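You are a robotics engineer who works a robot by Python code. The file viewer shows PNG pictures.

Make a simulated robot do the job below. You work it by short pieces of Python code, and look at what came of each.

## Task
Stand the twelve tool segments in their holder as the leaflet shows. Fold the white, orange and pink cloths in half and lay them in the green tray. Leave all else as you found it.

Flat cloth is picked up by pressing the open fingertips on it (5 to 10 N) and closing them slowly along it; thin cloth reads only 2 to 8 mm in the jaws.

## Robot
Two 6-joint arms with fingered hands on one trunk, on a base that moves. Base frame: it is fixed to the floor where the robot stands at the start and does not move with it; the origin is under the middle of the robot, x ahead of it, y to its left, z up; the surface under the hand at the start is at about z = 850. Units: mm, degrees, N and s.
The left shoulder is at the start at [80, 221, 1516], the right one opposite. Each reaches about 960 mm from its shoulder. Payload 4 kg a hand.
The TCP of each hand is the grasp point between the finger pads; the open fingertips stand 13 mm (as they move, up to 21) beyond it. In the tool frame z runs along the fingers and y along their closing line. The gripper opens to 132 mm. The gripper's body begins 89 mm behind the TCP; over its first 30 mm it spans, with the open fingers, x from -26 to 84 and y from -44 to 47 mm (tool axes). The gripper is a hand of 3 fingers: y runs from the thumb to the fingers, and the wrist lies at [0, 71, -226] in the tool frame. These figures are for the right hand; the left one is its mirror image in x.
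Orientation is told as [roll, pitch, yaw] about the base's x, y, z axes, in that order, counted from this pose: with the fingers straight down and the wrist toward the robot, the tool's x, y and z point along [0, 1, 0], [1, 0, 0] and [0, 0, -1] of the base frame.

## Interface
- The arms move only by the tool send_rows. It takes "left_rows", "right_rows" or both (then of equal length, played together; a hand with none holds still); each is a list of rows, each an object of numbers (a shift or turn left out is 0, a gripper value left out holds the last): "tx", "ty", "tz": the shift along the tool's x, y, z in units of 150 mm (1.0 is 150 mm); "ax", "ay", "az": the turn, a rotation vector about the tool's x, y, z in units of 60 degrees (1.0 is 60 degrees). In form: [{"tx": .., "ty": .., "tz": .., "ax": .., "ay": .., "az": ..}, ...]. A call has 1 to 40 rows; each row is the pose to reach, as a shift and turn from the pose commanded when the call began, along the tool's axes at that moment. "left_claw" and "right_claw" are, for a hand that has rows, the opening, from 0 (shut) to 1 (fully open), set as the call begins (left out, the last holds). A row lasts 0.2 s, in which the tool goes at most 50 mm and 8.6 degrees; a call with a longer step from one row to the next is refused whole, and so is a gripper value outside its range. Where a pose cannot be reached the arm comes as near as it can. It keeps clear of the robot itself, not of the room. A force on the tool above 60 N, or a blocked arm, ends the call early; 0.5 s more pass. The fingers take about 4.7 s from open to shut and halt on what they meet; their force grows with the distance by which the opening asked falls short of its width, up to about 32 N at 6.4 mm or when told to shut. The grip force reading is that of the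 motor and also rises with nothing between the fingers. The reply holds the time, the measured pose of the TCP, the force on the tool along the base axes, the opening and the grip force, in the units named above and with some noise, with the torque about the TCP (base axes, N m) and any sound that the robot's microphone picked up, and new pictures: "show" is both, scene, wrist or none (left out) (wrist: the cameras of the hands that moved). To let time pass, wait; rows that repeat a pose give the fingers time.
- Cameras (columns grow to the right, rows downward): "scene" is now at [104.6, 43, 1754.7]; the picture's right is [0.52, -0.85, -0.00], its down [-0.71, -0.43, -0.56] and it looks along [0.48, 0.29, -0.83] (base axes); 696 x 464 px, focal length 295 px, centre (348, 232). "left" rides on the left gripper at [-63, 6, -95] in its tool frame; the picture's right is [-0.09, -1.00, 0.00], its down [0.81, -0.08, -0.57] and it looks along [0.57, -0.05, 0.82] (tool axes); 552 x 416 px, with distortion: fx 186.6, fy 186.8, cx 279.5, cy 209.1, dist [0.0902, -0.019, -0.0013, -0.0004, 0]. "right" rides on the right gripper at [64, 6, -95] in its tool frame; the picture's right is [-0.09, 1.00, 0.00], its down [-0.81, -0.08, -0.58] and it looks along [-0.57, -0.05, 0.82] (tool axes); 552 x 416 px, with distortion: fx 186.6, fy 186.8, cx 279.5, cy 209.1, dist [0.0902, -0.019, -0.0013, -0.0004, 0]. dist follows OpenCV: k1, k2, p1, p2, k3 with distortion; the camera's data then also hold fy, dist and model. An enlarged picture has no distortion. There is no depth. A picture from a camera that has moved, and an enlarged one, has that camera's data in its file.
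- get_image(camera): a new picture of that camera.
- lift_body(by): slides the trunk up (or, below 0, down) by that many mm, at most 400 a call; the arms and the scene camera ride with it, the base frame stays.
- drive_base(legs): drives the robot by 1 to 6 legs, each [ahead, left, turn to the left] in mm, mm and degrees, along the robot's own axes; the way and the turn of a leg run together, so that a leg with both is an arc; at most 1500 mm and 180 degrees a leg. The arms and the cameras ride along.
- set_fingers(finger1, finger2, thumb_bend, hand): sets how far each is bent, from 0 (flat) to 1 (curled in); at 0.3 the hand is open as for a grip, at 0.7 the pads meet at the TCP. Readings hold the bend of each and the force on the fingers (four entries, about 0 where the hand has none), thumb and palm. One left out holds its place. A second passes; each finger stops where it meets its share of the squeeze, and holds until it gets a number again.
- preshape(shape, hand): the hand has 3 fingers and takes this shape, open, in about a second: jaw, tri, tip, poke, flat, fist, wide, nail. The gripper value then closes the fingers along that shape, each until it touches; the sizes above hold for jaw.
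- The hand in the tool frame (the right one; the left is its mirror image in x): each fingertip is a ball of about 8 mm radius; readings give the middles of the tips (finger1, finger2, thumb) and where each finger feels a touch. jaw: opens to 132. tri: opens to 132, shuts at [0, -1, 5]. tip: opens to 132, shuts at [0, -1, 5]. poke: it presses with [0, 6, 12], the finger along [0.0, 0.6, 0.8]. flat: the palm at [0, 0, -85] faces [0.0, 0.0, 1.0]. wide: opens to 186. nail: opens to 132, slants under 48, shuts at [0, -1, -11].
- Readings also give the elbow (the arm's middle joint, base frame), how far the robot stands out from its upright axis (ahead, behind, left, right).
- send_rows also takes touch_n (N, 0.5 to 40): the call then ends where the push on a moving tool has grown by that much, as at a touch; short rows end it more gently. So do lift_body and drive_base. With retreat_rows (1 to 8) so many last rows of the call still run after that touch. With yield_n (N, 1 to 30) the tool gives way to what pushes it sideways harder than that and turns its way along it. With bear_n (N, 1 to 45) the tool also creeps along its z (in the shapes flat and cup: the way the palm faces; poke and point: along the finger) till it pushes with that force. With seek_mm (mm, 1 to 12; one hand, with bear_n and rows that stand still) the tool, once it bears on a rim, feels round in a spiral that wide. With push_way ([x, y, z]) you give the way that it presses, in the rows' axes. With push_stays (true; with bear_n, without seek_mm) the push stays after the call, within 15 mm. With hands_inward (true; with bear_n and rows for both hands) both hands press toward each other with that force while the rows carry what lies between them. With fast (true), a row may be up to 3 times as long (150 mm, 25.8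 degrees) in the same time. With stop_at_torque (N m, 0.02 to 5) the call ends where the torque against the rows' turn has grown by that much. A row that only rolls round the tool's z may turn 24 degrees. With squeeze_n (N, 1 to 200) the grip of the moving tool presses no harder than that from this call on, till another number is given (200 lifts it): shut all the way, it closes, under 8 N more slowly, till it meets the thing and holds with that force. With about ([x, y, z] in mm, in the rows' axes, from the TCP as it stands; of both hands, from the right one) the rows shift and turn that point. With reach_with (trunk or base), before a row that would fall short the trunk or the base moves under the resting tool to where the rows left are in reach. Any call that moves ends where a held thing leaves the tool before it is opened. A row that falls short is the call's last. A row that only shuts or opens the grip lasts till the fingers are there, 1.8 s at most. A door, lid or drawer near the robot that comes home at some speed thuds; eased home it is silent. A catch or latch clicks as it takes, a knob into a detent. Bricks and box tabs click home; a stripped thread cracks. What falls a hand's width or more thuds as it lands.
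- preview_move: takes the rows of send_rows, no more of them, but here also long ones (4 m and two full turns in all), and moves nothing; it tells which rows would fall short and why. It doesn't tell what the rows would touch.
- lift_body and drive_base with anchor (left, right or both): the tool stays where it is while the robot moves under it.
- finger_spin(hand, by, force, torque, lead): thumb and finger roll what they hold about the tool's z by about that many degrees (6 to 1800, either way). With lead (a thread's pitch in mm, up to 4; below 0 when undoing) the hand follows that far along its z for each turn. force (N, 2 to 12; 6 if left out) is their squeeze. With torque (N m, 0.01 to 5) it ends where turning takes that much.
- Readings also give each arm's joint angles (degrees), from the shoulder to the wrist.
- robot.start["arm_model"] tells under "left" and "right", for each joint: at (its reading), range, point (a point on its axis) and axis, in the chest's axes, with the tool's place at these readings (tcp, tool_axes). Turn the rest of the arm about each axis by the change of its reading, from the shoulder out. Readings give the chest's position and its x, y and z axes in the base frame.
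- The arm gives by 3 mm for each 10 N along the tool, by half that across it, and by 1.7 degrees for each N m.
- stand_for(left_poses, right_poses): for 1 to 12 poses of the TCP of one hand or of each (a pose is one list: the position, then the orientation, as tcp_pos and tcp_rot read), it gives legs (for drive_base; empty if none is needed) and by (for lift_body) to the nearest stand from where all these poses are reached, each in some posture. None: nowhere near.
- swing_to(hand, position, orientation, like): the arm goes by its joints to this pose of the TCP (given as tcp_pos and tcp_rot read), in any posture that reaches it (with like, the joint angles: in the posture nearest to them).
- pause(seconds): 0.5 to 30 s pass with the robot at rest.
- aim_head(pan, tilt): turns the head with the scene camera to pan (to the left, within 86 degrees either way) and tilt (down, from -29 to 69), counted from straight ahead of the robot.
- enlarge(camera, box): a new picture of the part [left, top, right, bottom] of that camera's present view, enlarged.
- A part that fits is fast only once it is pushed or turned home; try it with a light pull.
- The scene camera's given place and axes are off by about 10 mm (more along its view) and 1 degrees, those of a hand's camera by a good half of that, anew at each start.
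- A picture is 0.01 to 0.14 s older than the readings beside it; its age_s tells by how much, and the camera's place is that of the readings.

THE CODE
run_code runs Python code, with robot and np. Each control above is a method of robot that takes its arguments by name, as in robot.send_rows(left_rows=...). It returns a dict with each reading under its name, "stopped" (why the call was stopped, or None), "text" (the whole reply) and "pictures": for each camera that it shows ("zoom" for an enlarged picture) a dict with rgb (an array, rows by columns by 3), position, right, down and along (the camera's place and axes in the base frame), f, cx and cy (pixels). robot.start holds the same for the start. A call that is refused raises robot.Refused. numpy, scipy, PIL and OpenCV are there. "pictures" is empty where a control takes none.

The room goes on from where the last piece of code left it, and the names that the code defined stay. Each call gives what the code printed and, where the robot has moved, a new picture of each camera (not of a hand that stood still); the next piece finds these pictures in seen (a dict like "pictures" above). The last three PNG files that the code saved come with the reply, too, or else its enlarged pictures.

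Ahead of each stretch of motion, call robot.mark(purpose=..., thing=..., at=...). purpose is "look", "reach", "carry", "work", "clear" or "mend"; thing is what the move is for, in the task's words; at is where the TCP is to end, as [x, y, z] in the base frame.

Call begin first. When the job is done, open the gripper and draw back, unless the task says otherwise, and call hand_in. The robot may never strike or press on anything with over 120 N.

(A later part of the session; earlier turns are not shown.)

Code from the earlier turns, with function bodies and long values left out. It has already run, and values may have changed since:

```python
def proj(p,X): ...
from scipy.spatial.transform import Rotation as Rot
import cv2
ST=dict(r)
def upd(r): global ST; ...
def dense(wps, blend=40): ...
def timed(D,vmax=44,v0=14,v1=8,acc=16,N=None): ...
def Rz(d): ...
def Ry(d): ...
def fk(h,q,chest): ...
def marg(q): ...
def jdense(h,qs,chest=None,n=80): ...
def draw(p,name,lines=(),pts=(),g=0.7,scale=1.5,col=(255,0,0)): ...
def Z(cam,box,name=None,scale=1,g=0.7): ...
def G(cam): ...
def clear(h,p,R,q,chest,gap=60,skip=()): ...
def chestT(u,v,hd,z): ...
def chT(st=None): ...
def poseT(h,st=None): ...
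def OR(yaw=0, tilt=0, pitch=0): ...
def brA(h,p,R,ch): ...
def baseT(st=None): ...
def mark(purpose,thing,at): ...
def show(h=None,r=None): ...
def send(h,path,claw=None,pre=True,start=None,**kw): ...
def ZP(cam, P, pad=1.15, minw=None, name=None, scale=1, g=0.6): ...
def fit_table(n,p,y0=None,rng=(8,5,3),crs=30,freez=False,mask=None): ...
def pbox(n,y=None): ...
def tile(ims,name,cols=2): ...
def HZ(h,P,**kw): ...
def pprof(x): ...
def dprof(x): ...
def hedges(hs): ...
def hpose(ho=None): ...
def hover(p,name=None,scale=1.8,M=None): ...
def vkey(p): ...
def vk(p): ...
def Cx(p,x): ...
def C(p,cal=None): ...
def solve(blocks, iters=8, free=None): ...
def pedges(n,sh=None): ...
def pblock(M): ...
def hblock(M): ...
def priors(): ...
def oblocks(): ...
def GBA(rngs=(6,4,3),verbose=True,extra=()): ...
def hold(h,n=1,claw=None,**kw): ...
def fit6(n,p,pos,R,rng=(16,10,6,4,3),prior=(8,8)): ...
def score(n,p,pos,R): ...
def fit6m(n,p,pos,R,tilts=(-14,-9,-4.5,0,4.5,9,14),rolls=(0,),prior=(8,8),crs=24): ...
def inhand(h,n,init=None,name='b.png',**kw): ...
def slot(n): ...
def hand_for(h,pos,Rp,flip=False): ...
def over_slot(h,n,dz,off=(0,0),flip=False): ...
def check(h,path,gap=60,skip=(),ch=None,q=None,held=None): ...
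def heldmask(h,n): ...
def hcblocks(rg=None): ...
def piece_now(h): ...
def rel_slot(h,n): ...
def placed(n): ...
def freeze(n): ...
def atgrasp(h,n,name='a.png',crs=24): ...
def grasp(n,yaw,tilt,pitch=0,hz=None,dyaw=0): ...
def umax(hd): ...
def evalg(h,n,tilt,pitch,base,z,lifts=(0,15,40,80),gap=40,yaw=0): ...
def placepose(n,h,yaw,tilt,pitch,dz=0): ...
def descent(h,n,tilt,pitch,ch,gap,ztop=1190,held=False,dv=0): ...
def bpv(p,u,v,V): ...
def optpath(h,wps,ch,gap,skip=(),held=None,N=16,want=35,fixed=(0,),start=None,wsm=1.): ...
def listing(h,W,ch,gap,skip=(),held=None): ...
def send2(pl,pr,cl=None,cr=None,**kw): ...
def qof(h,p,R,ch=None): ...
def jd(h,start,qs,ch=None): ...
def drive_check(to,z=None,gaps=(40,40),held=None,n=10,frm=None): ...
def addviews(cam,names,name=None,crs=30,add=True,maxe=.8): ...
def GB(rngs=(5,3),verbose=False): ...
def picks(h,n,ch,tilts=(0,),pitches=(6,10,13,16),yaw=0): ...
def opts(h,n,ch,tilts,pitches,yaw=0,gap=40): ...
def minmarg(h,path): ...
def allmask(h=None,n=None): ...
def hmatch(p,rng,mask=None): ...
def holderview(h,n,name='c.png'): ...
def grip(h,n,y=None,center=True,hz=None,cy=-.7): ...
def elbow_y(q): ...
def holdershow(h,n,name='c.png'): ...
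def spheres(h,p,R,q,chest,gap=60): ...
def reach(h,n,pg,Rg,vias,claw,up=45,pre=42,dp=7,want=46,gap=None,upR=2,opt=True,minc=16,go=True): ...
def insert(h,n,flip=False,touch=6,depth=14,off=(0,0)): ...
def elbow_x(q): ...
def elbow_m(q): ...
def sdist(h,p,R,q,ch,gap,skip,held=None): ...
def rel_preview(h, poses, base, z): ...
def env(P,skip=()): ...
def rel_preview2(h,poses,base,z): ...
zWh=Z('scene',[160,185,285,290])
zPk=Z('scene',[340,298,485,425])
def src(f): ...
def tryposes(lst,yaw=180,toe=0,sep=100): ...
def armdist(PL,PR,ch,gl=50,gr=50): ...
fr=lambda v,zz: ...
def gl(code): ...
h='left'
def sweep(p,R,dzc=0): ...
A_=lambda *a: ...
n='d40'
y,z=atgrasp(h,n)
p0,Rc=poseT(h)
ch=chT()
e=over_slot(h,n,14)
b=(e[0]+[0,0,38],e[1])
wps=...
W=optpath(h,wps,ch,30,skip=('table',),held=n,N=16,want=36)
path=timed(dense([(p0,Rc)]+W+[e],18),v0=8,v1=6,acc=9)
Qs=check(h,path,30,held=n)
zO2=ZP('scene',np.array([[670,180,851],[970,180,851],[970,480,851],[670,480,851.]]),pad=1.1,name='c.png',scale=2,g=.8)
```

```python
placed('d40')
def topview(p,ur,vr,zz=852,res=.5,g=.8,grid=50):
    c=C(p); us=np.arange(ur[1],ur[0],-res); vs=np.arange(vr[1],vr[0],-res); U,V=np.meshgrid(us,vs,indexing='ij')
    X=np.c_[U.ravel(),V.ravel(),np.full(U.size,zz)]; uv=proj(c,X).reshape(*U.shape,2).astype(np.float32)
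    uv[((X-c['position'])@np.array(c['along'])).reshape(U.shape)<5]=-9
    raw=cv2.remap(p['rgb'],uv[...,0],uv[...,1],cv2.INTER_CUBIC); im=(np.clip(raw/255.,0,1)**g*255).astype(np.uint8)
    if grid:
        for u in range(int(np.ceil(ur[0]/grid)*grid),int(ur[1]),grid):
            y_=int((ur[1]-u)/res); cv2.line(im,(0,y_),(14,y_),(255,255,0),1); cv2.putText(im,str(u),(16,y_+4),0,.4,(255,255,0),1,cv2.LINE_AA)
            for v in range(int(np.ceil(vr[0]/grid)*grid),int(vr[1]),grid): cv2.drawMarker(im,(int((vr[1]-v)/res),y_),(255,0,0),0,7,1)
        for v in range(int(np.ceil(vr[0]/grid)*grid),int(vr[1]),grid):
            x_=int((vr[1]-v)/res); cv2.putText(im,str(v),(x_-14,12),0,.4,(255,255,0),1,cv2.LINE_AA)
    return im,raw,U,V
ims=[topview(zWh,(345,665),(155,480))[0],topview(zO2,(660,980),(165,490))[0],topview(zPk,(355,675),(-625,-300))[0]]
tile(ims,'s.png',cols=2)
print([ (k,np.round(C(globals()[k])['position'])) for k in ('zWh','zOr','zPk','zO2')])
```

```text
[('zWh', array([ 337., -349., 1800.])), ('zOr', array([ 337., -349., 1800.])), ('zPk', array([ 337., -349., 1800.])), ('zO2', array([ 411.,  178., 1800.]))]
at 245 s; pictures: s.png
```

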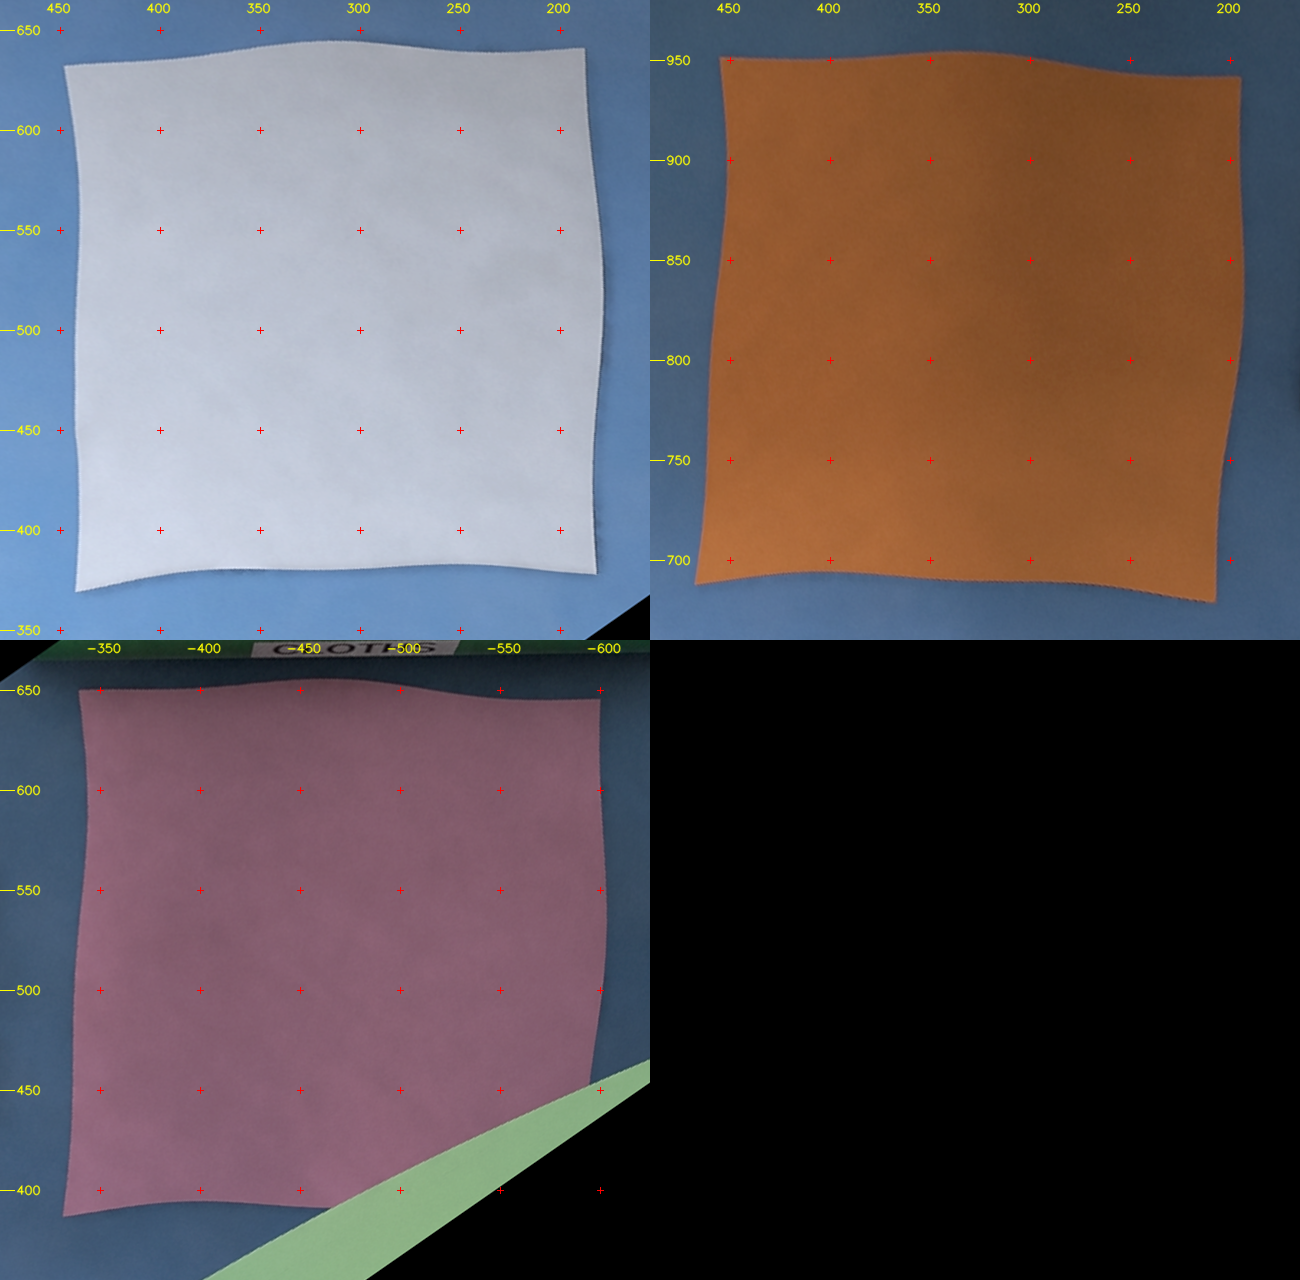

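```python
def pair(c,yaw=0,pitch=0,s=100):
    R=Rz(yaw)@Ry(-pitch)@OR(180); d=Rz(yaw)@np.array([0,s,0.]); c=np.array(c,float)
    return (c+d,R),(c-d,R)
def evalpair(nm,base,z,pp,gap=55):
    ch_=chestT(*base,z)
    for hh,(p,R) in zip(('left','right'),pp):
        q,d=brA(hh,p,R,ch_); print(nm,hh,q.round(),'d',round(d),'m',round(marg(q)),'elb',round(elbow_x(q)),round(elbow_y(q)),clear(hh,p,R,q,ch_,gap,('table',))[:2])
    print('   arms',armdist([pp[0]],[pp[1]],ch_,gap,gap))
SL=(215,250,0); SR=(215,-400,0)
evalpair('white',SL,1558,pair((507.3,310,864),1.5))
evalpair('white hover',SL,1558,pair((507.3,310,985),1.5,0))
evalpair('white up',SL,1558,pair((560,250,1065),0,15))
evalpair('orange',SL,1558,pair((820,326,864),-2.3,0,88))
evalpair('orange',(300,250,0),1558,pair((820,326,864),-2.3,0,88))
evalpair('tray0',SR,1558,pair((955,-483,975),0,15))
evalpair('tray1',SR,1558,pair((850,-483,882),0,32),30)
evalpair('tray2',SR,1558,pair((720,-483,895),0,30),30)
evalpair('pink',SR,1558,pair((520,-468,864),-1.4))
```

```text
white left [ -25.  -32.    0.  106.  -26.  -40. -139.] d 492 m 33 elb -79 291 [(253, 'holder', 'finger'), (262, 'p20', 'block')]
white right [ -52.  -21.    0.  100.  -36.  -56. -115.] d 521 m 45 elb 12 299 [(43, 'p20', 'cam'), (54, 'holder', 'finger')]
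   arms [(100, 'block', 'block')]
white hover left [ -25.  -37.    0.  129.  -20.  -57. -148.] d 379 m 18 elb -101 301 [(277, 'holder', 'tip'), (292, 'd20', 'tip')]
white hover right [ -52.  -24.    0.  122.  -31.  -73. -127.] d 416 m 25 elb 2 311 [(110, 'p20', 'tip'), (111, 'd20', 'tip')]
   arms [(100, 'block', 'block')]
white up left [ -42.  -31.    0.  135.  -38.  -63. -134.] d 345 m 12 elb -45 326 [(256, 'p20', 'tip'), (265, 'holder', 'tip')]
white up right [ -42.  -31.    0.  135.  -38.  -63. -134.] d 345 m 12 elb -45 326 [(126, 'p20', 'tip'), (139, 'p30', 'tip')]
   arms [(100, 'block', 'block')]
orange left [  -7.   15.    0.   61.   -5.  -37. -173.] d 656 m -1 elb 208 205 [(203, 'leaf', 'block'), (212, 'frame', 'body')]
orange right [ -25.   23.    0.   50.  -28.  -40. -136.] d 682 m 36 elb 237 144 [(8, 'leaf', 'cam'), (60, 'stand', 'tip')]
   arms [(76, 'wrist', 'wrist')]
orange left [  -8.    1.    0.   80.   -6.  -41. -171.] d 600 m 1 elb 117 215 [(203, 'leaf', 'block'), (212, 'frame', 'body')]
orange right [ -30.    8.    0.   71.  -28.  -47. -134.] d 630 m 38 elb 154 174 [(8, 'leaf', 'cam'), (60, 'stand', 'tip')]
   arms [(76, 'block', 'block')]
tray0 left [ -21.   33.    0.   48.  -33.  -32. -139.] d 686 m 33 elb 295 136 [(37, 'leaf', 'cam'), (77, 'frame', 'finger')]
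tray0 right [  -4.   25.    0.   61.   -6.  -32. -172.] d 656 m 0 elb 267 207 [(79, 'frame', 'finger'), (81, 'tray', 'tip')]
   arms [(99, 'wrist', 'wrist')]
tray1 left [-29.  13.   0.  54. -94. -27. -76.] d 673 m 52 elb 183 161 [(3, 'tray', 'tip'), (40, 'leaf', 'cam')]
tray1 right [  -6.    4.    0.   66. -106.   -6.  -72.] d 643 m 58 elb 139 214 [(3, 'tray', 'tip'), (225, 'frame', 'finger')]
   arms [(100, 'block', 'block')]
tray2 left [-39.  -6.   0.  80. -77. -38. -91.] d 597 m 60 elb 75 220 [(7, 'tray', 'finger'), (113, 'holder', 'finger')]
tray2 right [  -9.  -16.    0.   90.  -64.   -9. -113.] d 562 m 50 elb 8 231 [(7, 'tray', 'finger'), (288, 'holder', 'finger')]
   arms [(100, 'block', 'block')]
pink left [ -50.  -19.    0.   98.  -36.  -56. -117.] d 527 m 47 elb 19 287 [(44, 'p80', 'cam'), (62, 'holder', 'finger')]
pink right [ -20.  -31.    0.  106.  -22.  -39. -146.] d 495 m 26 elb -77 276 [(79, 'tray', 'finger'), (261, 'holder', 'finger')]
   arms [(100, 'block', 'block')]
at 245 s; pictures: none, as the robot has not moved
```

```python
def laycheck(base,z,u0,u1,vc,p0_,p1_,z0=985,z1=884,s=100):
    ch_=chestT(*base,z); m=99;j6=-99;dm=0;cl=999;sw=0; qs={'left':[],'right':[]}
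    for t in np.linspace(0,1,6):
        pp=pair((u0+(u1-u0)*t,vc,z0+(z1-z0)*t),0,p0_+(p1_-p0_)*t,s)
        for hh,(p,R) in zip(('left','right'),pp):
            q,d=brA(hh,p,R,ch_); m=min(m,marg(q)); j6=max(j6,q[5]); dm=max(dm,d); qs[hh].append(q)
            cl=min(cl,clear(hh,p,R,q,ch_,20,('table','tray'))[0][0])
    return round(m),round(j6),round(dm),cl,round(np.ptp(np.array(qs['right'])[:,6]))
for bu in (230,290,350):
  for z_ in (1558,1500,1440):
    print(bu,z_,[laycheck((bu,-405,0),z_,965,850,-478,a_,b_) for a_,b_ in ((20,25),(25,30),(30,35))])
```

```text
230 1558 [(3, -12, 667, 25, 25), (6, -7, 663, 25, 60), (12, -7, 664, 25, 108)]
230 1500 [(1, -21, 635, 25, 12), (2, -15, 630, 25, 20), (5, -9, 627, 25, 43)]
230 1440 [(-1, -31, 607, 25, 7), (0, -24, 600, 25, 11), (1, -17, 595, 25, 18)]
290 1558 [(3, -13, 623, 25, 28), (6, -9, 628, 25, 59), (11, -8, 634, 25, 102)]
290 1500 [(1, -22, 588, 25, 14), (3, -16, 584, 25, 25), (5, -10, 587, 25, 49)]
290 1440 [(-1, -32, 557, 25, 9), (0, -25, 551, 25, 14), (2, -18, 548, 25, 23)]
350 1558 [(4, -14, 595, 25, 35), (7, -11, 601, 25, 66), (13, -10, 609, 25, 100)]
350 1500 [(2, -22, 547, 25, 20), (4, -16, 552, 25, 33), (7, -12, 560, 25, 60)]
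350 1440 [(0, -31, 510, 25, 13), (1, -24, 505, 25, 19), (3, -17, 510, 25, 32)]
at 245 s; pictures: none, as the robot has not moved
```

```python
SL=(215,245,0); SR=(230,-405,0); chL=chestT(*SL,1558); ch=chT()
hov=pair((507.3,310,985),1.5,0)
qhl=brA('left',*hov[0],chL)[0]; qhr=brA('right',*hov[1],chL)[0]
print(fk('left',qhl,ch)[0].round(),fk('right',qhr,ch)[0].round())
pl0,Rl0=poseT('left'); pr0,Rr0=poseT('right')
a=(pl0+[0,0,25],Ry(-1)@Rl0); b=(pl0+[-3,15,62],Ry(-4)@Rl0); qb=qof('left',*b); print(qb.round(),qhl.round(),qhr.round())
for qm,qm2 in (([-62,-10,0,122,25,-90,60],[-30,-32,0,130,-10,-70,-70]),([-60,-15,0,122,20,-85,70],[-35,-36,0,128,-5,-60,-50])):
    D=dense([(pl0,Rl0),a,b],15)+jdense('left',[qb,qm,qm2,qhl],ch)[1:]
    PL=[(pl0,Rl0)]+timed(D,vmax=46,v0=8,v1=12,acc=10)
    Qs=check('left',PL,55); print([round(elbow_m(q)) for q in Qs]); print([tuple(p.round().astype(int).tolist()) for p,R in PL])
qr0=qof('right',pr0,Rr0)
PR=timed(jdense('right',[qr0,[-10,-22,0,130,-15,-76,-118],qhr],ch),vmax=40,v0=8,v1=8,acc=8); Qs=check('right',PR,55); print([round(elbow_m(q)) for q in Qs]); print([tuple(p.round().astype(int).tolist()) for p,R in PR])
PR2=[(pr0,Rr0)]*(len(PL)-len(PR))+PR
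print([x[0] for x in armdist(PL,PR2,ch,55,55)])
```

```text
[650. 270. 985.] [586.  81. 985.]
[-71.  -1.   0.  99.  23. -96.  95.] [ -23.  -37.    0.  129.  -19.  -56. -150.] [ -52.  -23.    0.  121.  -31.  -73. -127.]
left n 34 dmax 581 margin 17.8 qend [ -23.  -37.    0.  129.  -19.  -56. -150.] min [ -71.  -37.    0.   85.  -19.  -96. -150.] max [-23.   2.   0. 129.  27. -56.  95.] maxstep 9.0
  clear [(2, 'holder', 'tip', 0), (10, 'd40', 'tip', 1), (21, 'p40', 'tip', 0), (21, 'table', 'tip', 0), (25, 'd30', 'tip', 0), (27, 'd50', 'tip', 1), (35, 'p30', 'tip', 2)]
[32, 34, 39, 50, 61, 73, 84, 94, 104, 113, 121, 128, 131, 133, 134, 134, 133, 132, 131, 129, 126, 124, 123, 121, 120, 118, 116, 114, 111, 109, 107, 106, 105, 105]
[(466, 2, 893), (466, 3, 905), (466, 6, 927), (464, 17, 955), (476, 4, 969), (492, -7, 982), (509, -16, 994), (526, -23, 1006), (542, -27, 1017), (557, -29, 1028), (570, -28, 1039), (581, -26, 1048), (589, -22, 1055), (596, -16, 1061), (602, -9, 1066), (605, -1, 1068), (608, 9, 1069), (610, 20, 1067), (610, 32, 1064), (611, 45, 1059), (611, 59, 1054), (612, 74, 1047), (612, 90, 1039), (613, 107, 1031), (615, 125, 1023), (617, 144, 1015), (620, 163, 1008), (623, 182, 1001), (627, 202, 996), (632, 221, 991), (638, 239, 988), (643, 253, 986), (647, 263, 985), (650, 270, 985)]
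left n 34 dmax 581 margin 17.9 qend [ -23.  -37.    0.  129.  -19.  -56. -150.] min [ -71.  -37.    0.   85.  -19.  -96. -150.] max [-23.   2.   0. 129.  27. -56.  95.] maxstep 9.0
  clear [(2, 'holder', 'tip', 0), (10, 'd40', 'tip', 1), (21, 'p40', 'tip', 0), (21, 'table', 'tip', 0), (25, 'd30', 'tip', 0), (27, 'd50', 'tip', 1), (35, 'p30', 'tip', 2)]
[32, 34, 40, 51, 71, 89, 105, 118, 129, 136, 140, 142, 144, 144, 144, 143, 142, 140, 137, 136, 135, 134, 132, 130, 127, 124, 122, 119, 116, 112, 110, 107, 106, 105]
[(466, 2, 893), (466, 3, 905), (466, 7, 927), (465, 17, 955), (486, 11, 965), (509, 5, 976), (531, 1, 986), (550, -2, 997), (566, -3, 1007), (579, -2, 1018), (590, 0, 1027), (599, 3, 1036), (605, 7, 1044), (608, 12, 1050), (611, 18, 1054), (611, 25, 1057), (611, 32, 1057), (610, 41, 1056), (608, 51, 1054), (607, 62, 1050), (605, 73, 1045), (604, 86, 1038), (604, 100, 1031), (604, 115, 1024), (605, 130, 1017), (607, 147, 1009), (610, 164, 1002), (615, 182, 996), (620, 200, 991), (627, 219, 988), (634, 237, 985), (641, 252, 984), (646, 263, 984), (650, 270, 985)]
right n 18 dmax 418 margin 18.8 qend [ -52.  -23.    0.  121.  -31.  -73. -127.] min [ -52.  -23.    0.  121.  -31.  -78. -127.] max [  33.  -22.    0.  128.   -8.  -73. -113.] maxstep 6.0
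  clear [(52, 'p20', 'tip', 17), (52, 'p30', 'tip', 17), (72, 'p40', 'tip', 14), (90, 'p80', 'tip', 0), (96, 'd20', 'tip', 17), (97, 'd30', 'tip', 17), (98, 'p50', 'tip', 10)]
[-4, 0, 5, 12, 21, 31, 41, 52, 64, 76, 88, 101, 113, 125, 135, 143, 149, 152]
[(548, -237, 1034), (557, -227, 1034), (570, -211, 1034), (584, -191, 1034), (597, -166, 1033), (608, -141, 1031), (616, -115, 1029), (621, -90, 1026), (624, -65, 1023), (624, -41, 1018), (622, -18, 1014), (618, 4, 1009), (613, 24, 1004), (606, 43, 998), (599, 58, 993), (593, 69, 989), (588, 76, 986), (586, 81, 985)]
[72, 66, 57, 51, 71, 90, 106, 119, 124, 130, 136, 143, 151, 158, 167, 175, 186, 191, 184, 174, 160, 148, 138, 130, 123, 118, 114, 113, 115, 120, 119, 109, 103, 100]
at 245 s; pictures: none, as the robot has not moved
```

```python
mark('reach','white cloth',(507,410,864))
r=send2(PL,PR2,cl=0.42,cr=0.42)
l,c=drive_check(SL,gaps=(55,55))
```

```text
left hand would fall short: row 30, 31, 32, 33, 34 (row 30: joint 5 at its end (1 is at the shoulder); short by 12.0 mm and 233.0 degrees; another posture of the arm reaches the last pose; with reach_with the robot looks for a place from which the rows are in reach)
left fingertips at the last pose, as now bent (base frame): [[279.0, 639.0, 979.0], [288.0, 617.0, 979.0], [321.0, 644.0, 981.0]]
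right fingertips at the last pose, as now bent (base frame): [[359.0, 430.0, 978.0], [349.0, 452.0, 979.0], [408.0, 465.0, 980.0]]
Traceback (most recent call last):
  File "code143", line 2, in <module>
    r=send2(PL,PR2,cl=0.42,cr=0.42)
  File "code48", line 6, in send2
    if 'every row is in reach' not in pv['text']: print(pv['text'][:600]); raise RuntimeError('preview')
                                                                           ^^^^^^^^^^^^^^^^^^^^^^^^^^^^^
RuntimeError: preview
at 245 s; pictures: scene
```

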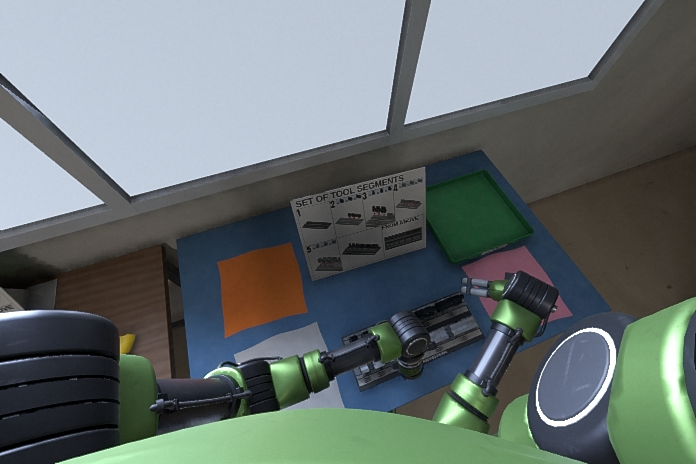

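```python
def torows(path,p0,Rs):
    rows=[]; wp=np.zeros(3)
    for p,R in path:
        d=Rs.T@(p-p0)/150; w=np.degrees(Rot.from_matrix(Rs.T@R).as_rotvec()); a_=np.linalg.norm(w)
        if a_>90:
            w2=w*(a_-360)/a_
            if np.linalg.norm(w2-wp)<np.linalg.norm(w-wp): w=w2
        wp=w
        rows.append(dict(zip(['tx','ty','tz','ax','ay','az'],[float(x) for x in np.r_[d,w/60]])))
    return rows
rw=torows(PL,*poseT('left')); Wv=np.array([[x['ax'],x['ay'],x['az']] for x in rw])*60
print(np.linalg.norm(Wv,axis=1).round(), np.linalg.norm(np.diff(Wv,axis=0),axis=1).round(1))
print(robot.preview_move(left_rows=rw,right_rows=torows(PR2,*poseT('right')))['text'][:300])
```

```text
[  0.   1.   2.   4.   9.  17.  25.  33.  40.  48.  55.  63.  70.  77.  84.  91.  98. 105. 112. 119. 125. 132. 139. 145. 151. 158. 164. 170. 177. 183. 189. 194. 197.
 199.] [ 0.5  1.3  2.3  7.4  8.   8.   8.   8.1  8.1  8.1  8.1  8.1  8.2  8.2  8.3  8.3  8.4  8.5  8.5  8.6  8.7  8.9  9.   9.2  9.3  9.5  9.7 10.  10.2 10.3  8.8  6.5  4.6]
every row is in reach
left fingertips at the last pose, as now bent (base frame): [[279.0, 639.0, 979.0], [288.0, 617.0, 979.0], [321.0, 644.0, 981.0]]
right fingertips at the last pose, as now bent (base frame): [[359.0, 430.0, 978.0], [349.0, 452.0, 979.0], [408.0, 465.0, 980.0]]
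at 245 s; pictures: scene
```

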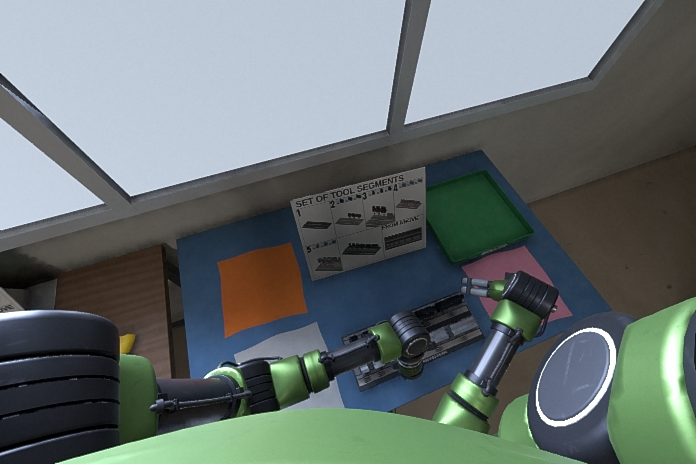

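```python
try: r=send2(PL,PR2,cl=0.42,cr=0.42)
except robot.Refused as ex:
    print('refused',ex)
else:
    l,c=drive_check(SL,gaps=(55,55))
```

```text
t 254.0 stopped None base [324.3 217.9 -20.3] chestz 1558.0
left [649.8 270.5 983.4] z [-0.002  0.001 -1.   ] y [-0.947  0.322  0.002] F [-0.6  1.5  0.6] M [-0.19 -0.06 -0.05] gap 55.1 grip 0.1 q [ -23.  -37.    0.  129.  -19.  -56. -150.]
right [585.4  81.9 984.8] z [ 0.002 -0.001 -1.   ] y [-0.946  0.324 -0.002] F [ 0.3 -1.3  0. ] M [0.18 0.07 0.03] gap 54.1 grip 0.1 q [ -52.  -23.    0.  121.  -32.  -73. -127.]
drive [-113.    7.   20.] [(51, 'right', 'p20', 'tip', np.float64(0.1)), (52, 'right', 'p30', 'tip', np.float64(0.0)), (76, 'right', 'p40', 'tip', np.float64(0.0)), (85, 'right', 'd20', 'tip', np.float64(0.4)), (106, 'right', 'holder', 'tip', np.float64(0.7))]
at 254 s; pictures: scene, right, left
```

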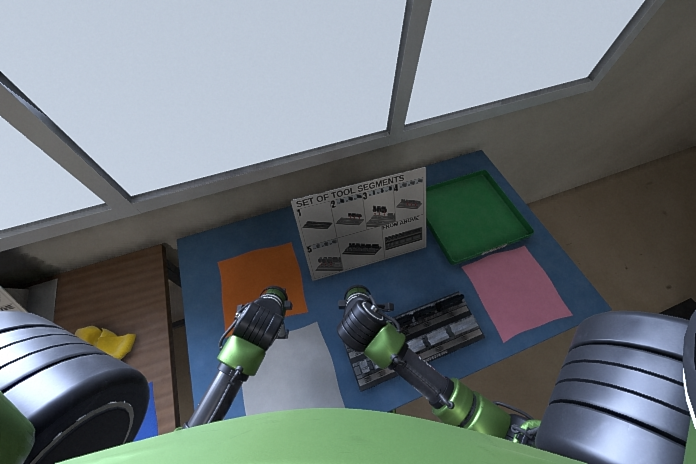

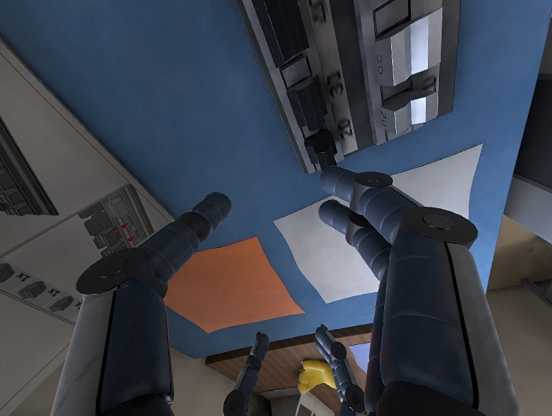

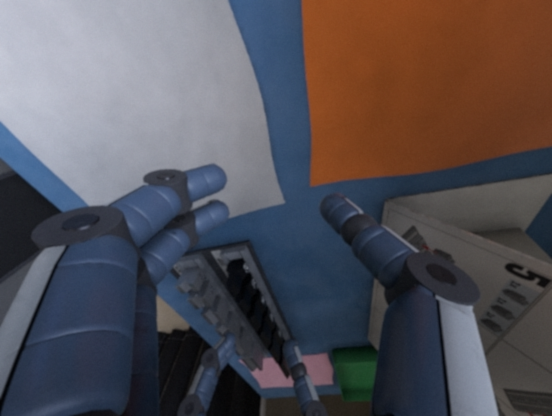

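```python
zP2=ZP('scene',np.array([[360,-310,851],[670,-310,851],[670,-620,851],[360,-620,851.]]),pad=1.1)
zT2=ZP('scene',np.array([[650,-290,870],[1000,-290,870],[1000,-660,870],[650,-660,870.]]),pad=1.1)
r=upd(robot.drive_base(legs=[l])); show(); print(baseT())
zW3=ZP('scene',np.array([[350,160,851],[660,160,851],[660,470,851],[350,470,851.]]),pad=1.1)
gl_,gr_=G('left'),G('right')
tile([topview(zW3,(345,665),(155,480))[0],topview(gl_,(345,665),(155,480))[0],topview(gr_,(345,665),(155,480))[0],topview(zP2,(355,675),(-625,-300))[0]],'s.png')
```

```text
t 255.7 stopped None base [213.7 241.1  -0.4] chestz 1558.0
left [504.7 406.3 983. ] z [-0.003 -0.    -1.   ] y [-1.    -0.023  0.003] F [-0.9  1.1  1.1] M [-0.13 -0.06 -0.02] gap 55.1 grip 0.0 q [ -23.  -37.    0.  129.  -19.  -56. -150.]
right [509.  207.4 984.3] z [-0.     0.002 -1.   ] y [-1.    -0.021  0.   ] F [-0.3  0.3 -0.1] M [-0.04 -0.04  0.  ] gap 54.1 grip 0.1 q [ -52.  -23.    0.  121.  -32.  -73. -127.]
(np.float64(213.73601930513064), np.float64(241.11408928471357), -0.3999999999999986)
at 256 s; pictures: scene, right, left, s.png
```

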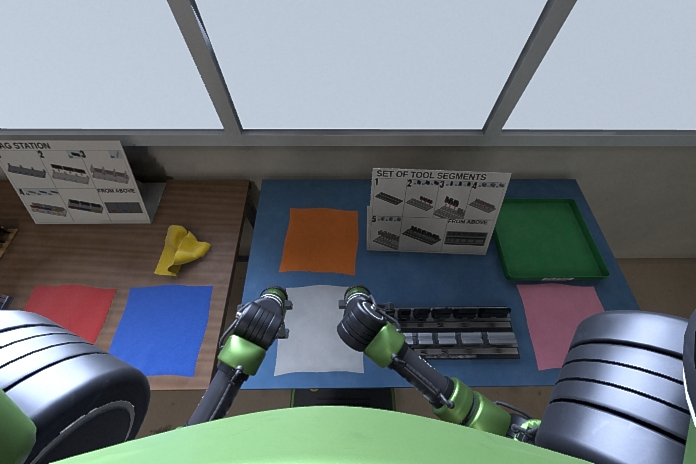

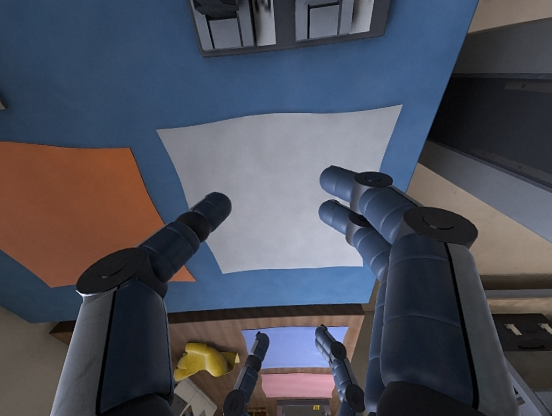

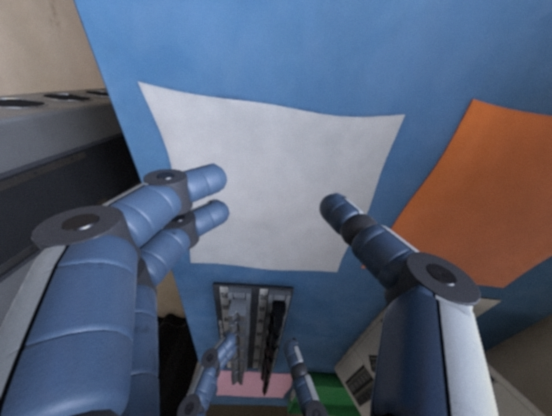

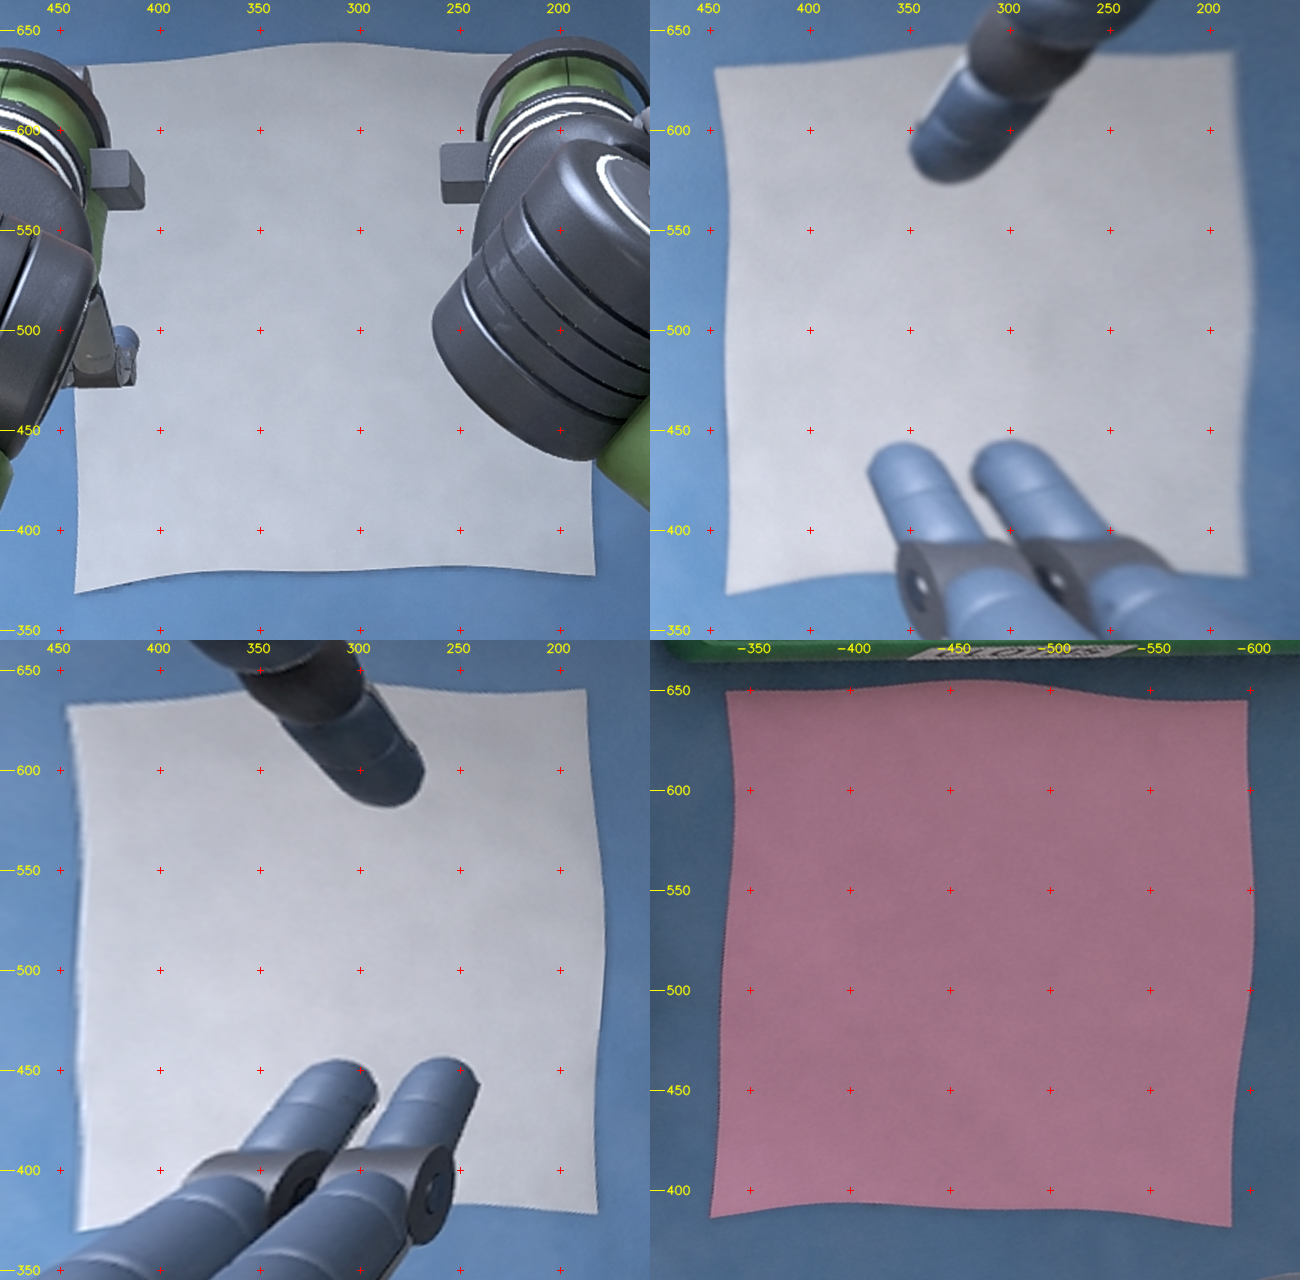

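```python
print(ST['left_fingertips'],ST['right_fingertips'])
def path2(wl,wr,blend=30,**kw):
    Dl=dense([poseT('left')]+wl,blend); Dr=dense([poseT('right')]+wr,blend)
    N=max(len(timed(Dl,**kw)),len(timed(Dr,**kw))); return timed(Dl,N=N,**kw),timed(Dr,N=N,**kw)
def hold2(n,cl=None,**kw):
    z_=dict(tx=0.,ty=0.,tz=0.,ax=0.,ay=0.,az=0.); a_=dict(left_rows=[z_]*n,right_rows=[z_]*n)
    if cl is not None: a_.update(left_claw=float(cl),right_claw=float(cl))
    r=upd(robot.send_rows(**a_,**kw)); show()
    for hh in ('left','right'): print('  ',hh,'tips',r[hh+'_fingertips'],'ff',r[hh+'_finger forces'])
    return r
tg=pair((505.9,311,869),1.8,0.6)
PL,PR=path2([tg[0]],[tg[1]],vmax=36,v0=10,v1=5,acc=8)
check('left',PL,55);check('right',PR,55)
mark('reach','white cloth',tg[0][0]-[0,0,4])
r=send2(PL,PR)
r=hold2(4,bear_n=7)
```

```text
[[-13.1, 35.9, 4.8], [11.8, 35.1, 5.1], [0.3, -35.4, 3.7]] [[12.0, 34.8, 6.7], [-12.2, 34.0, 4.9], [0.5, -36.2, 4.5]]
left n 6 dmax 485 margin 20.5 qend [ -22.  -34.    0.  108.  -25.  -39. -141.] min [ -23.  -37.    0.  108.  -25.  -54. -149.] max [ -22.  -34.    0.  126.  -19.  -39. -141.] maxstep 5.0
  clear [(5, 'table', 'tip', 5), (254, 'holder', 'finger', 5), (265, 'p20', 'block', 5), (271, 'd20', 'block', 5), (302, 'p30', 'block', 5), (319, 'd30', 'tip', 1)]
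right n 6 dmax 519 margin 27.9 qend [ -53.  -21.    0.  100.  -37.  -57. -114.] min [ -53.  -23.    0.  100.  -37.  -71. -125.] max [ -53.  -21.    0.  119.  -32.  -57. -114.] maxstep 5.0
  clear [(5, 'table', 'tip', 5), (48, 'p20', 'cam', 5), (56, 'holder', 'tip', 4), (62, 'd20', 'cam', 5), (73, 'p30', 'cam', 5), (125, 'd30', 'tip', 1)]
t 257.5 stopped None base [213.4 241.2  -0.4] chestz 1558.1
left [500.6 411.4 869.9] z [ 0.014  0.    -1.   ] y [-0.999 -0.031 -0.014] F [-1.3  1.1  0.8] M [-0.13 -0.13 -0.02] gap 55.1 grip 0.1 q [ -22.  -34.    0.  108.  -26.  -39. -140.]
right [507.4 211.1 869.8] z [ 0.009 -0.001 -1.   ] y [-1.    -0.03  -0.009] F [0.5 0.1 0.3] M [-0.03  0.1   0.  ] gap 54.1 grip 0.2 q [ -53.  -20.    0.  100.  -37.  -58. -115.]
t 258.9 stopped None base [213.4 241.2  -0.4] chestz 1558.2
left [500.7 410.9 865.1] z [ 0.009  0.004 -1.   ] y [-1.    -0.03  -0.009] F [-1.9  2.9  7.8] M [-0.11  0.09 -0.08] gap 55.1 grip 0.0 q [ -22.  -33.    0.  107.  -26.  -39. -141.]
right [506.8 211.5 865.1] z [ 0.002 -0.003 -1.   ] y [-0.999 -0.033 -0.002] F [-0.1 -2.7  9.1] M [-0.15  0.36  0.07] gap 54.7 grip 0.0 q [ -53.  -20.    0.   99.  -37.  -57. -115.]
   left tips [[-11.6, 35.1, 5.0], [11.8, 35.1, 5.1], [0.3, -35.4, 3.7]] ff [0.0, 0.0, 0.0, 0.1, 0.0, 0.0]
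   right tips [[12.1, 35.3, 5.4], [-12.2, 34.0, 4.9], [0.5, -36.2, 4.5]] ff [0.1, 0.1, 0.0, 0.1, 0.1, 0.1]
at 259 s; pictures: scene, right, left
```

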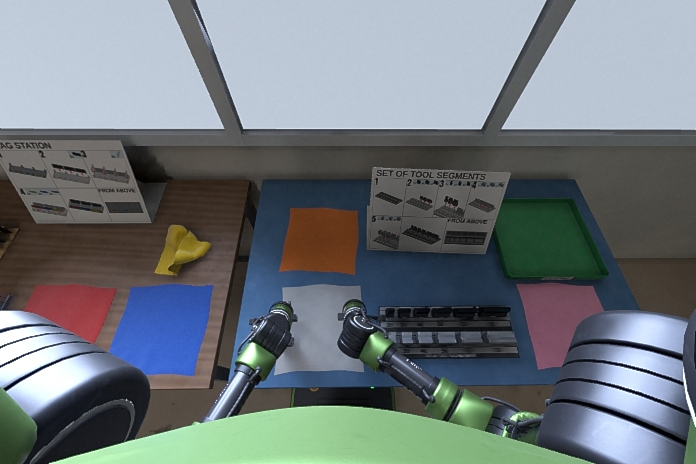

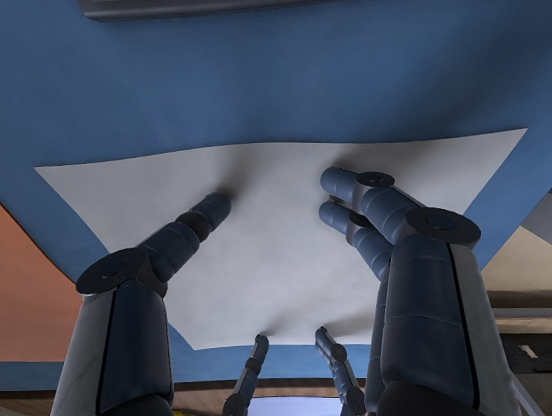

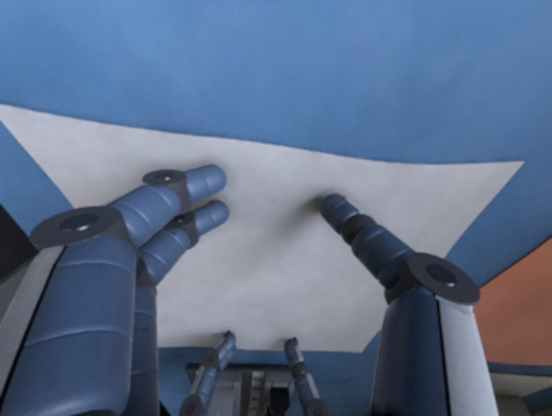

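```python
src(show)
def level(dp,n=3,cl=None,bear=7,sched=None):
    a_={}
    for hh in ('left','right'):
        p,R=poseT(hh); d_=dp[hh] if isinstance(dp,dict) else dp
        fr_=sched or [1]*n
        a_[hh+'_rows']=torows([(p+np.array([0,0,0.]),Ry(-d_*f_)@R) for f_ in fr_],p,R)
        if cl is not None: a_[hh+'_claw']=float(cl)
    r=upd(robot.send_rows(**a_,bear_n=bear)); show()
    for hh in ('left','right'): print('  ',hh,'tips',r[hh+'_fingertips'],'ff',r[hh+'_finger forces'])
    return r
r=level({'left':-1.6,'right':-1.1},n=3)
```

```text
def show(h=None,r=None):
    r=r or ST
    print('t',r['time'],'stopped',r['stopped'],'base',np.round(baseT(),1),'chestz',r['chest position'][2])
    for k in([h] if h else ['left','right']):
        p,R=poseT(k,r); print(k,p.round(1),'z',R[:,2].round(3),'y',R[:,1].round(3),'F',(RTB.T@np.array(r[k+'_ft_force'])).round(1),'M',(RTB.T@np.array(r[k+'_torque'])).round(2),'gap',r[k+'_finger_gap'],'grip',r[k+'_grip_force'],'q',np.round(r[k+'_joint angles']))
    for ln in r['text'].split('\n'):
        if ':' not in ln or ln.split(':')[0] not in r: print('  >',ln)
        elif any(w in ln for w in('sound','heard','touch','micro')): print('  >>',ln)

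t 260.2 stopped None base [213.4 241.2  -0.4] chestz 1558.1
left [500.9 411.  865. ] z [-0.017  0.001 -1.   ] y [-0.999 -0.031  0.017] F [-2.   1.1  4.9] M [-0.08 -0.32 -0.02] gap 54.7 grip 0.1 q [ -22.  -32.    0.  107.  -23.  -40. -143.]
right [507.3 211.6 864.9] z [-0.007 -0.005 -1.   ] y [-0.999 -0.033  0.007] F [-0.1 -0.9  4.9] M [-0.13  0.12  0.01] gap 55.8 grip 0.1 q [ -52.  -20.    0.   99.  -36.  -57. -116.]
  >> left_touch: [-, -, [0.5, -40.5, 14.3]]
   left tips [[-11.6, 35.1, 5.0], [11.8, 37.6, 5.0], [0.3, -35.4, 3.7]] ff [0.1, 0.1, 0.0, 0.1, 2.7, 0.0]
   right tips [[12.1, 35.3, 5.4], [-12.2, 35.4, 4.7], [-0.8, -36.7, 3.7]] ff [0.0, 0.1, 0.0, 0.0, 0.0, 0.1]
at 260 s; pictures: scene
```

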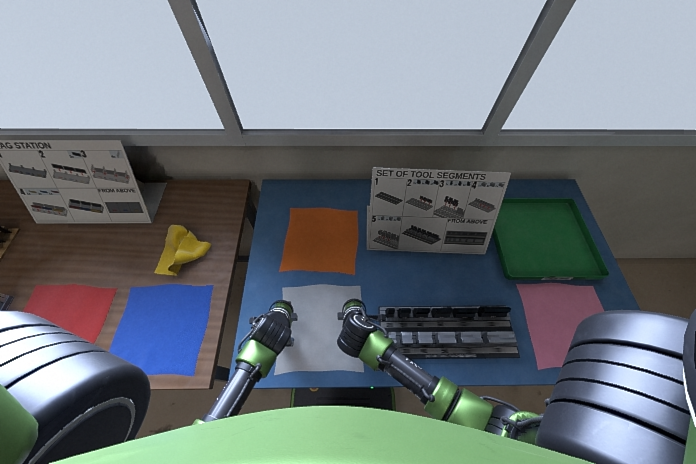

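```python
mark('work','white cloth',poseT('left')[0])
r=level({'left':0.45,'right':-0.15},n=6,cl=0.22,bear=8)
gl_,gr_=G('left'),G('right')
tile([topview(gl_,(345,665),(155,480))[0],topview(gr_,(345,665),(155,480))[0]],'s.png')
```

```text
t 262.0 stopped None base [213.4 241.2  -0.4] chestz 1558.3
left [501.3 410.6 862.5] z [-0.004  0.003 -1.   ] y [-1.    -0.03   0.003] F [-2.8  1.7 11.3] M [-0.08 -0.21 -0.03] gap 12.9 grip 2.1 q [ -22.  -32.    0.  106.  -24.  -39. -142.]
right [507.1 211.9 862. ] z [-0.002 -0.    -1.   ] y [-0.999 -0.033  0.002] F [-0.7 -1.4 13.7] M [0.05 0.05 0.02] gap 13.3 grip 1.7 q [ -52.  -20.    0.   98.  -36.  -56. -115.]
   left tips [[-12.2, 10.4, 2.6], [12.3, 9.6, 3.1], [-0.2, -9.0, 1.0]] ff [0.1, 0.0, 0.0, 0.0, 0.1, 0.0]
   right tips [[11.0, 9.6, 2.2], [-11.7, 9.1, 3.6], [0.1, -8.0, 0.5]] ff [0.0, 0.1, 0.0, 0.1, 0.1, 0.0]
at 262 s; pictures: scene, right, left, s.png
```

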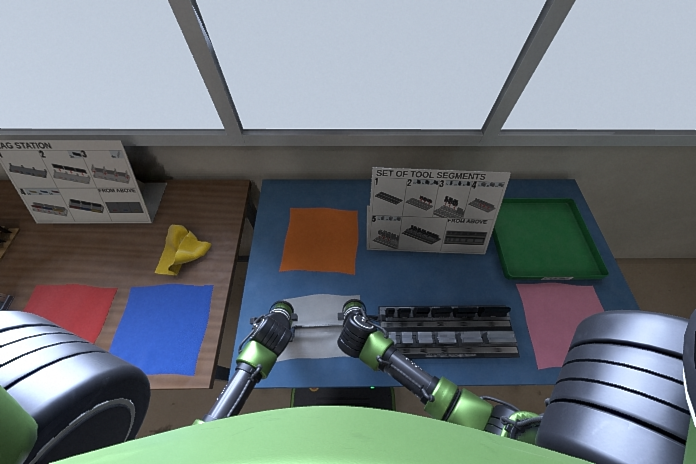

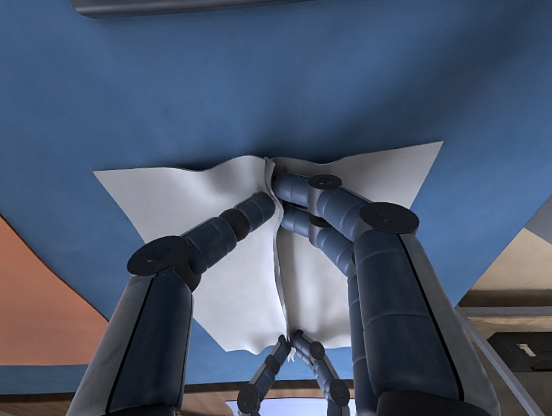

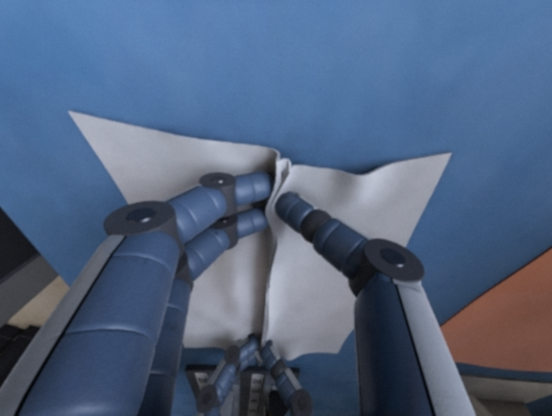

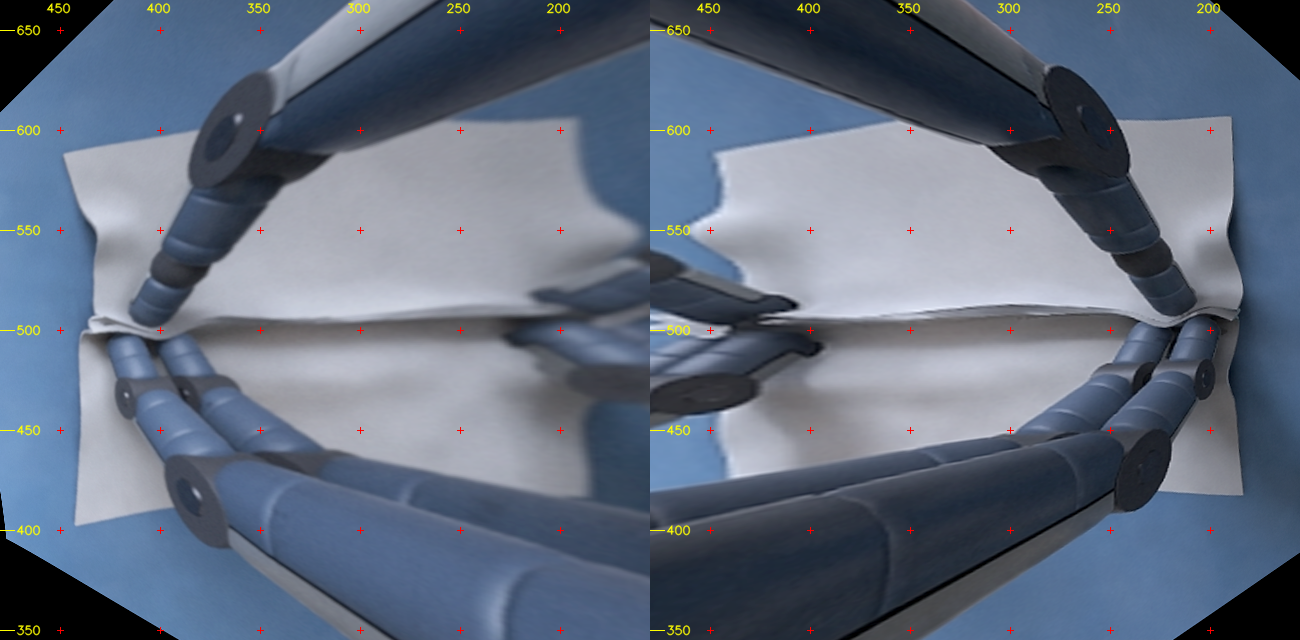

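```python
zl=Z('left',[200,120,360,240]); zr=Z('right',[200,130,360,250]); zs=Z('scene',[250,280,385,370])
tile([draw(C(x),None,g=.8,scale=s_) for x,s_ in ((zl,1.2),(zr,1.2),(zs,1))],'s.png')
print(ST['text'])
```

```text
time: 262.0
left_tcp_pos: [97.8, 640.6, 862.5]
left_tcp_rot: [-0.2, -0.2, -136.3]
left_ft_force: [-3.2, -0.6, 11.3]
left_mean force: [-2.16, -0.94, 6.32]
left_torque: [0.08, -0.21, -0.03]
left_finger_gap: 12.9
left_grip_force: 2.1
left_shape: jaw
left_bend: [0.7, 0.7, 0.67]
left_finger forces: [0.1, 0.0, 0.0, 0.0, 0.1, 0.0]
left_fingertips: [[-12.2, 10.4, 2.6], [12.3, 9.6, 3.1], [-0.2, -9.0, 1.0]]
left_joint angles: [-21.9, -32.4, 0.0, 105.9, -24.5, -38.9, -141.7]
left_elbow: [-250.0, 485.0, 1221.0]
right_tcp_pos: [235.0, 496.8, 862.0]
right_tcp_rot: [0.0, -0.1, -136.1]
right_ft_force: [0.4, -1.5, 13.7]
right_mean force: [-0.76, -0.52, 6.92]
right_torque: [0.01, 0.07, 0.02]
right_finger_gap: 13.3
right_grip_force: 1.7
right_shape: jaw
right_bend: [0.71, 0.7, 0.68]
right_finger forces: [0.0, 0.1, 0.0, 0.1, 0.1, 0.0]
right_fingertips: [[11.0, 9.6, 2.2], [-11.7, 9.1, 3.6], [0.1, -8.0, 0.5]]
right_joint angles: [-52.5, -19.7, 0.0, 98.3, -36.3, -56.5, -115.1]
right_elbow: [209.0, 122.0, 1193.0]
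left joints allow a turn about the tool's z of: [10.0, -130.0]
right joints allow a turn about the tool's z of: [100.0, -30.0]
trunk travel left (down, up): [-811.0, 29.0]
robot x, y, heading: [-2.8, 322.1, 41.6]
stands out: [350.0, 290.0, 350.0, 370.0]
chest position: [-5.1, 323.0, 1558.3]
chest axes: [[0.7458, 0.6661, 0.0009], [-0.6661, 0.7458, 0.0001], [-0.0006, -0.0007, 1.0]]
head pan, tilt: [-0.1, 60.1]
at 262 s; pictures: s.png
```

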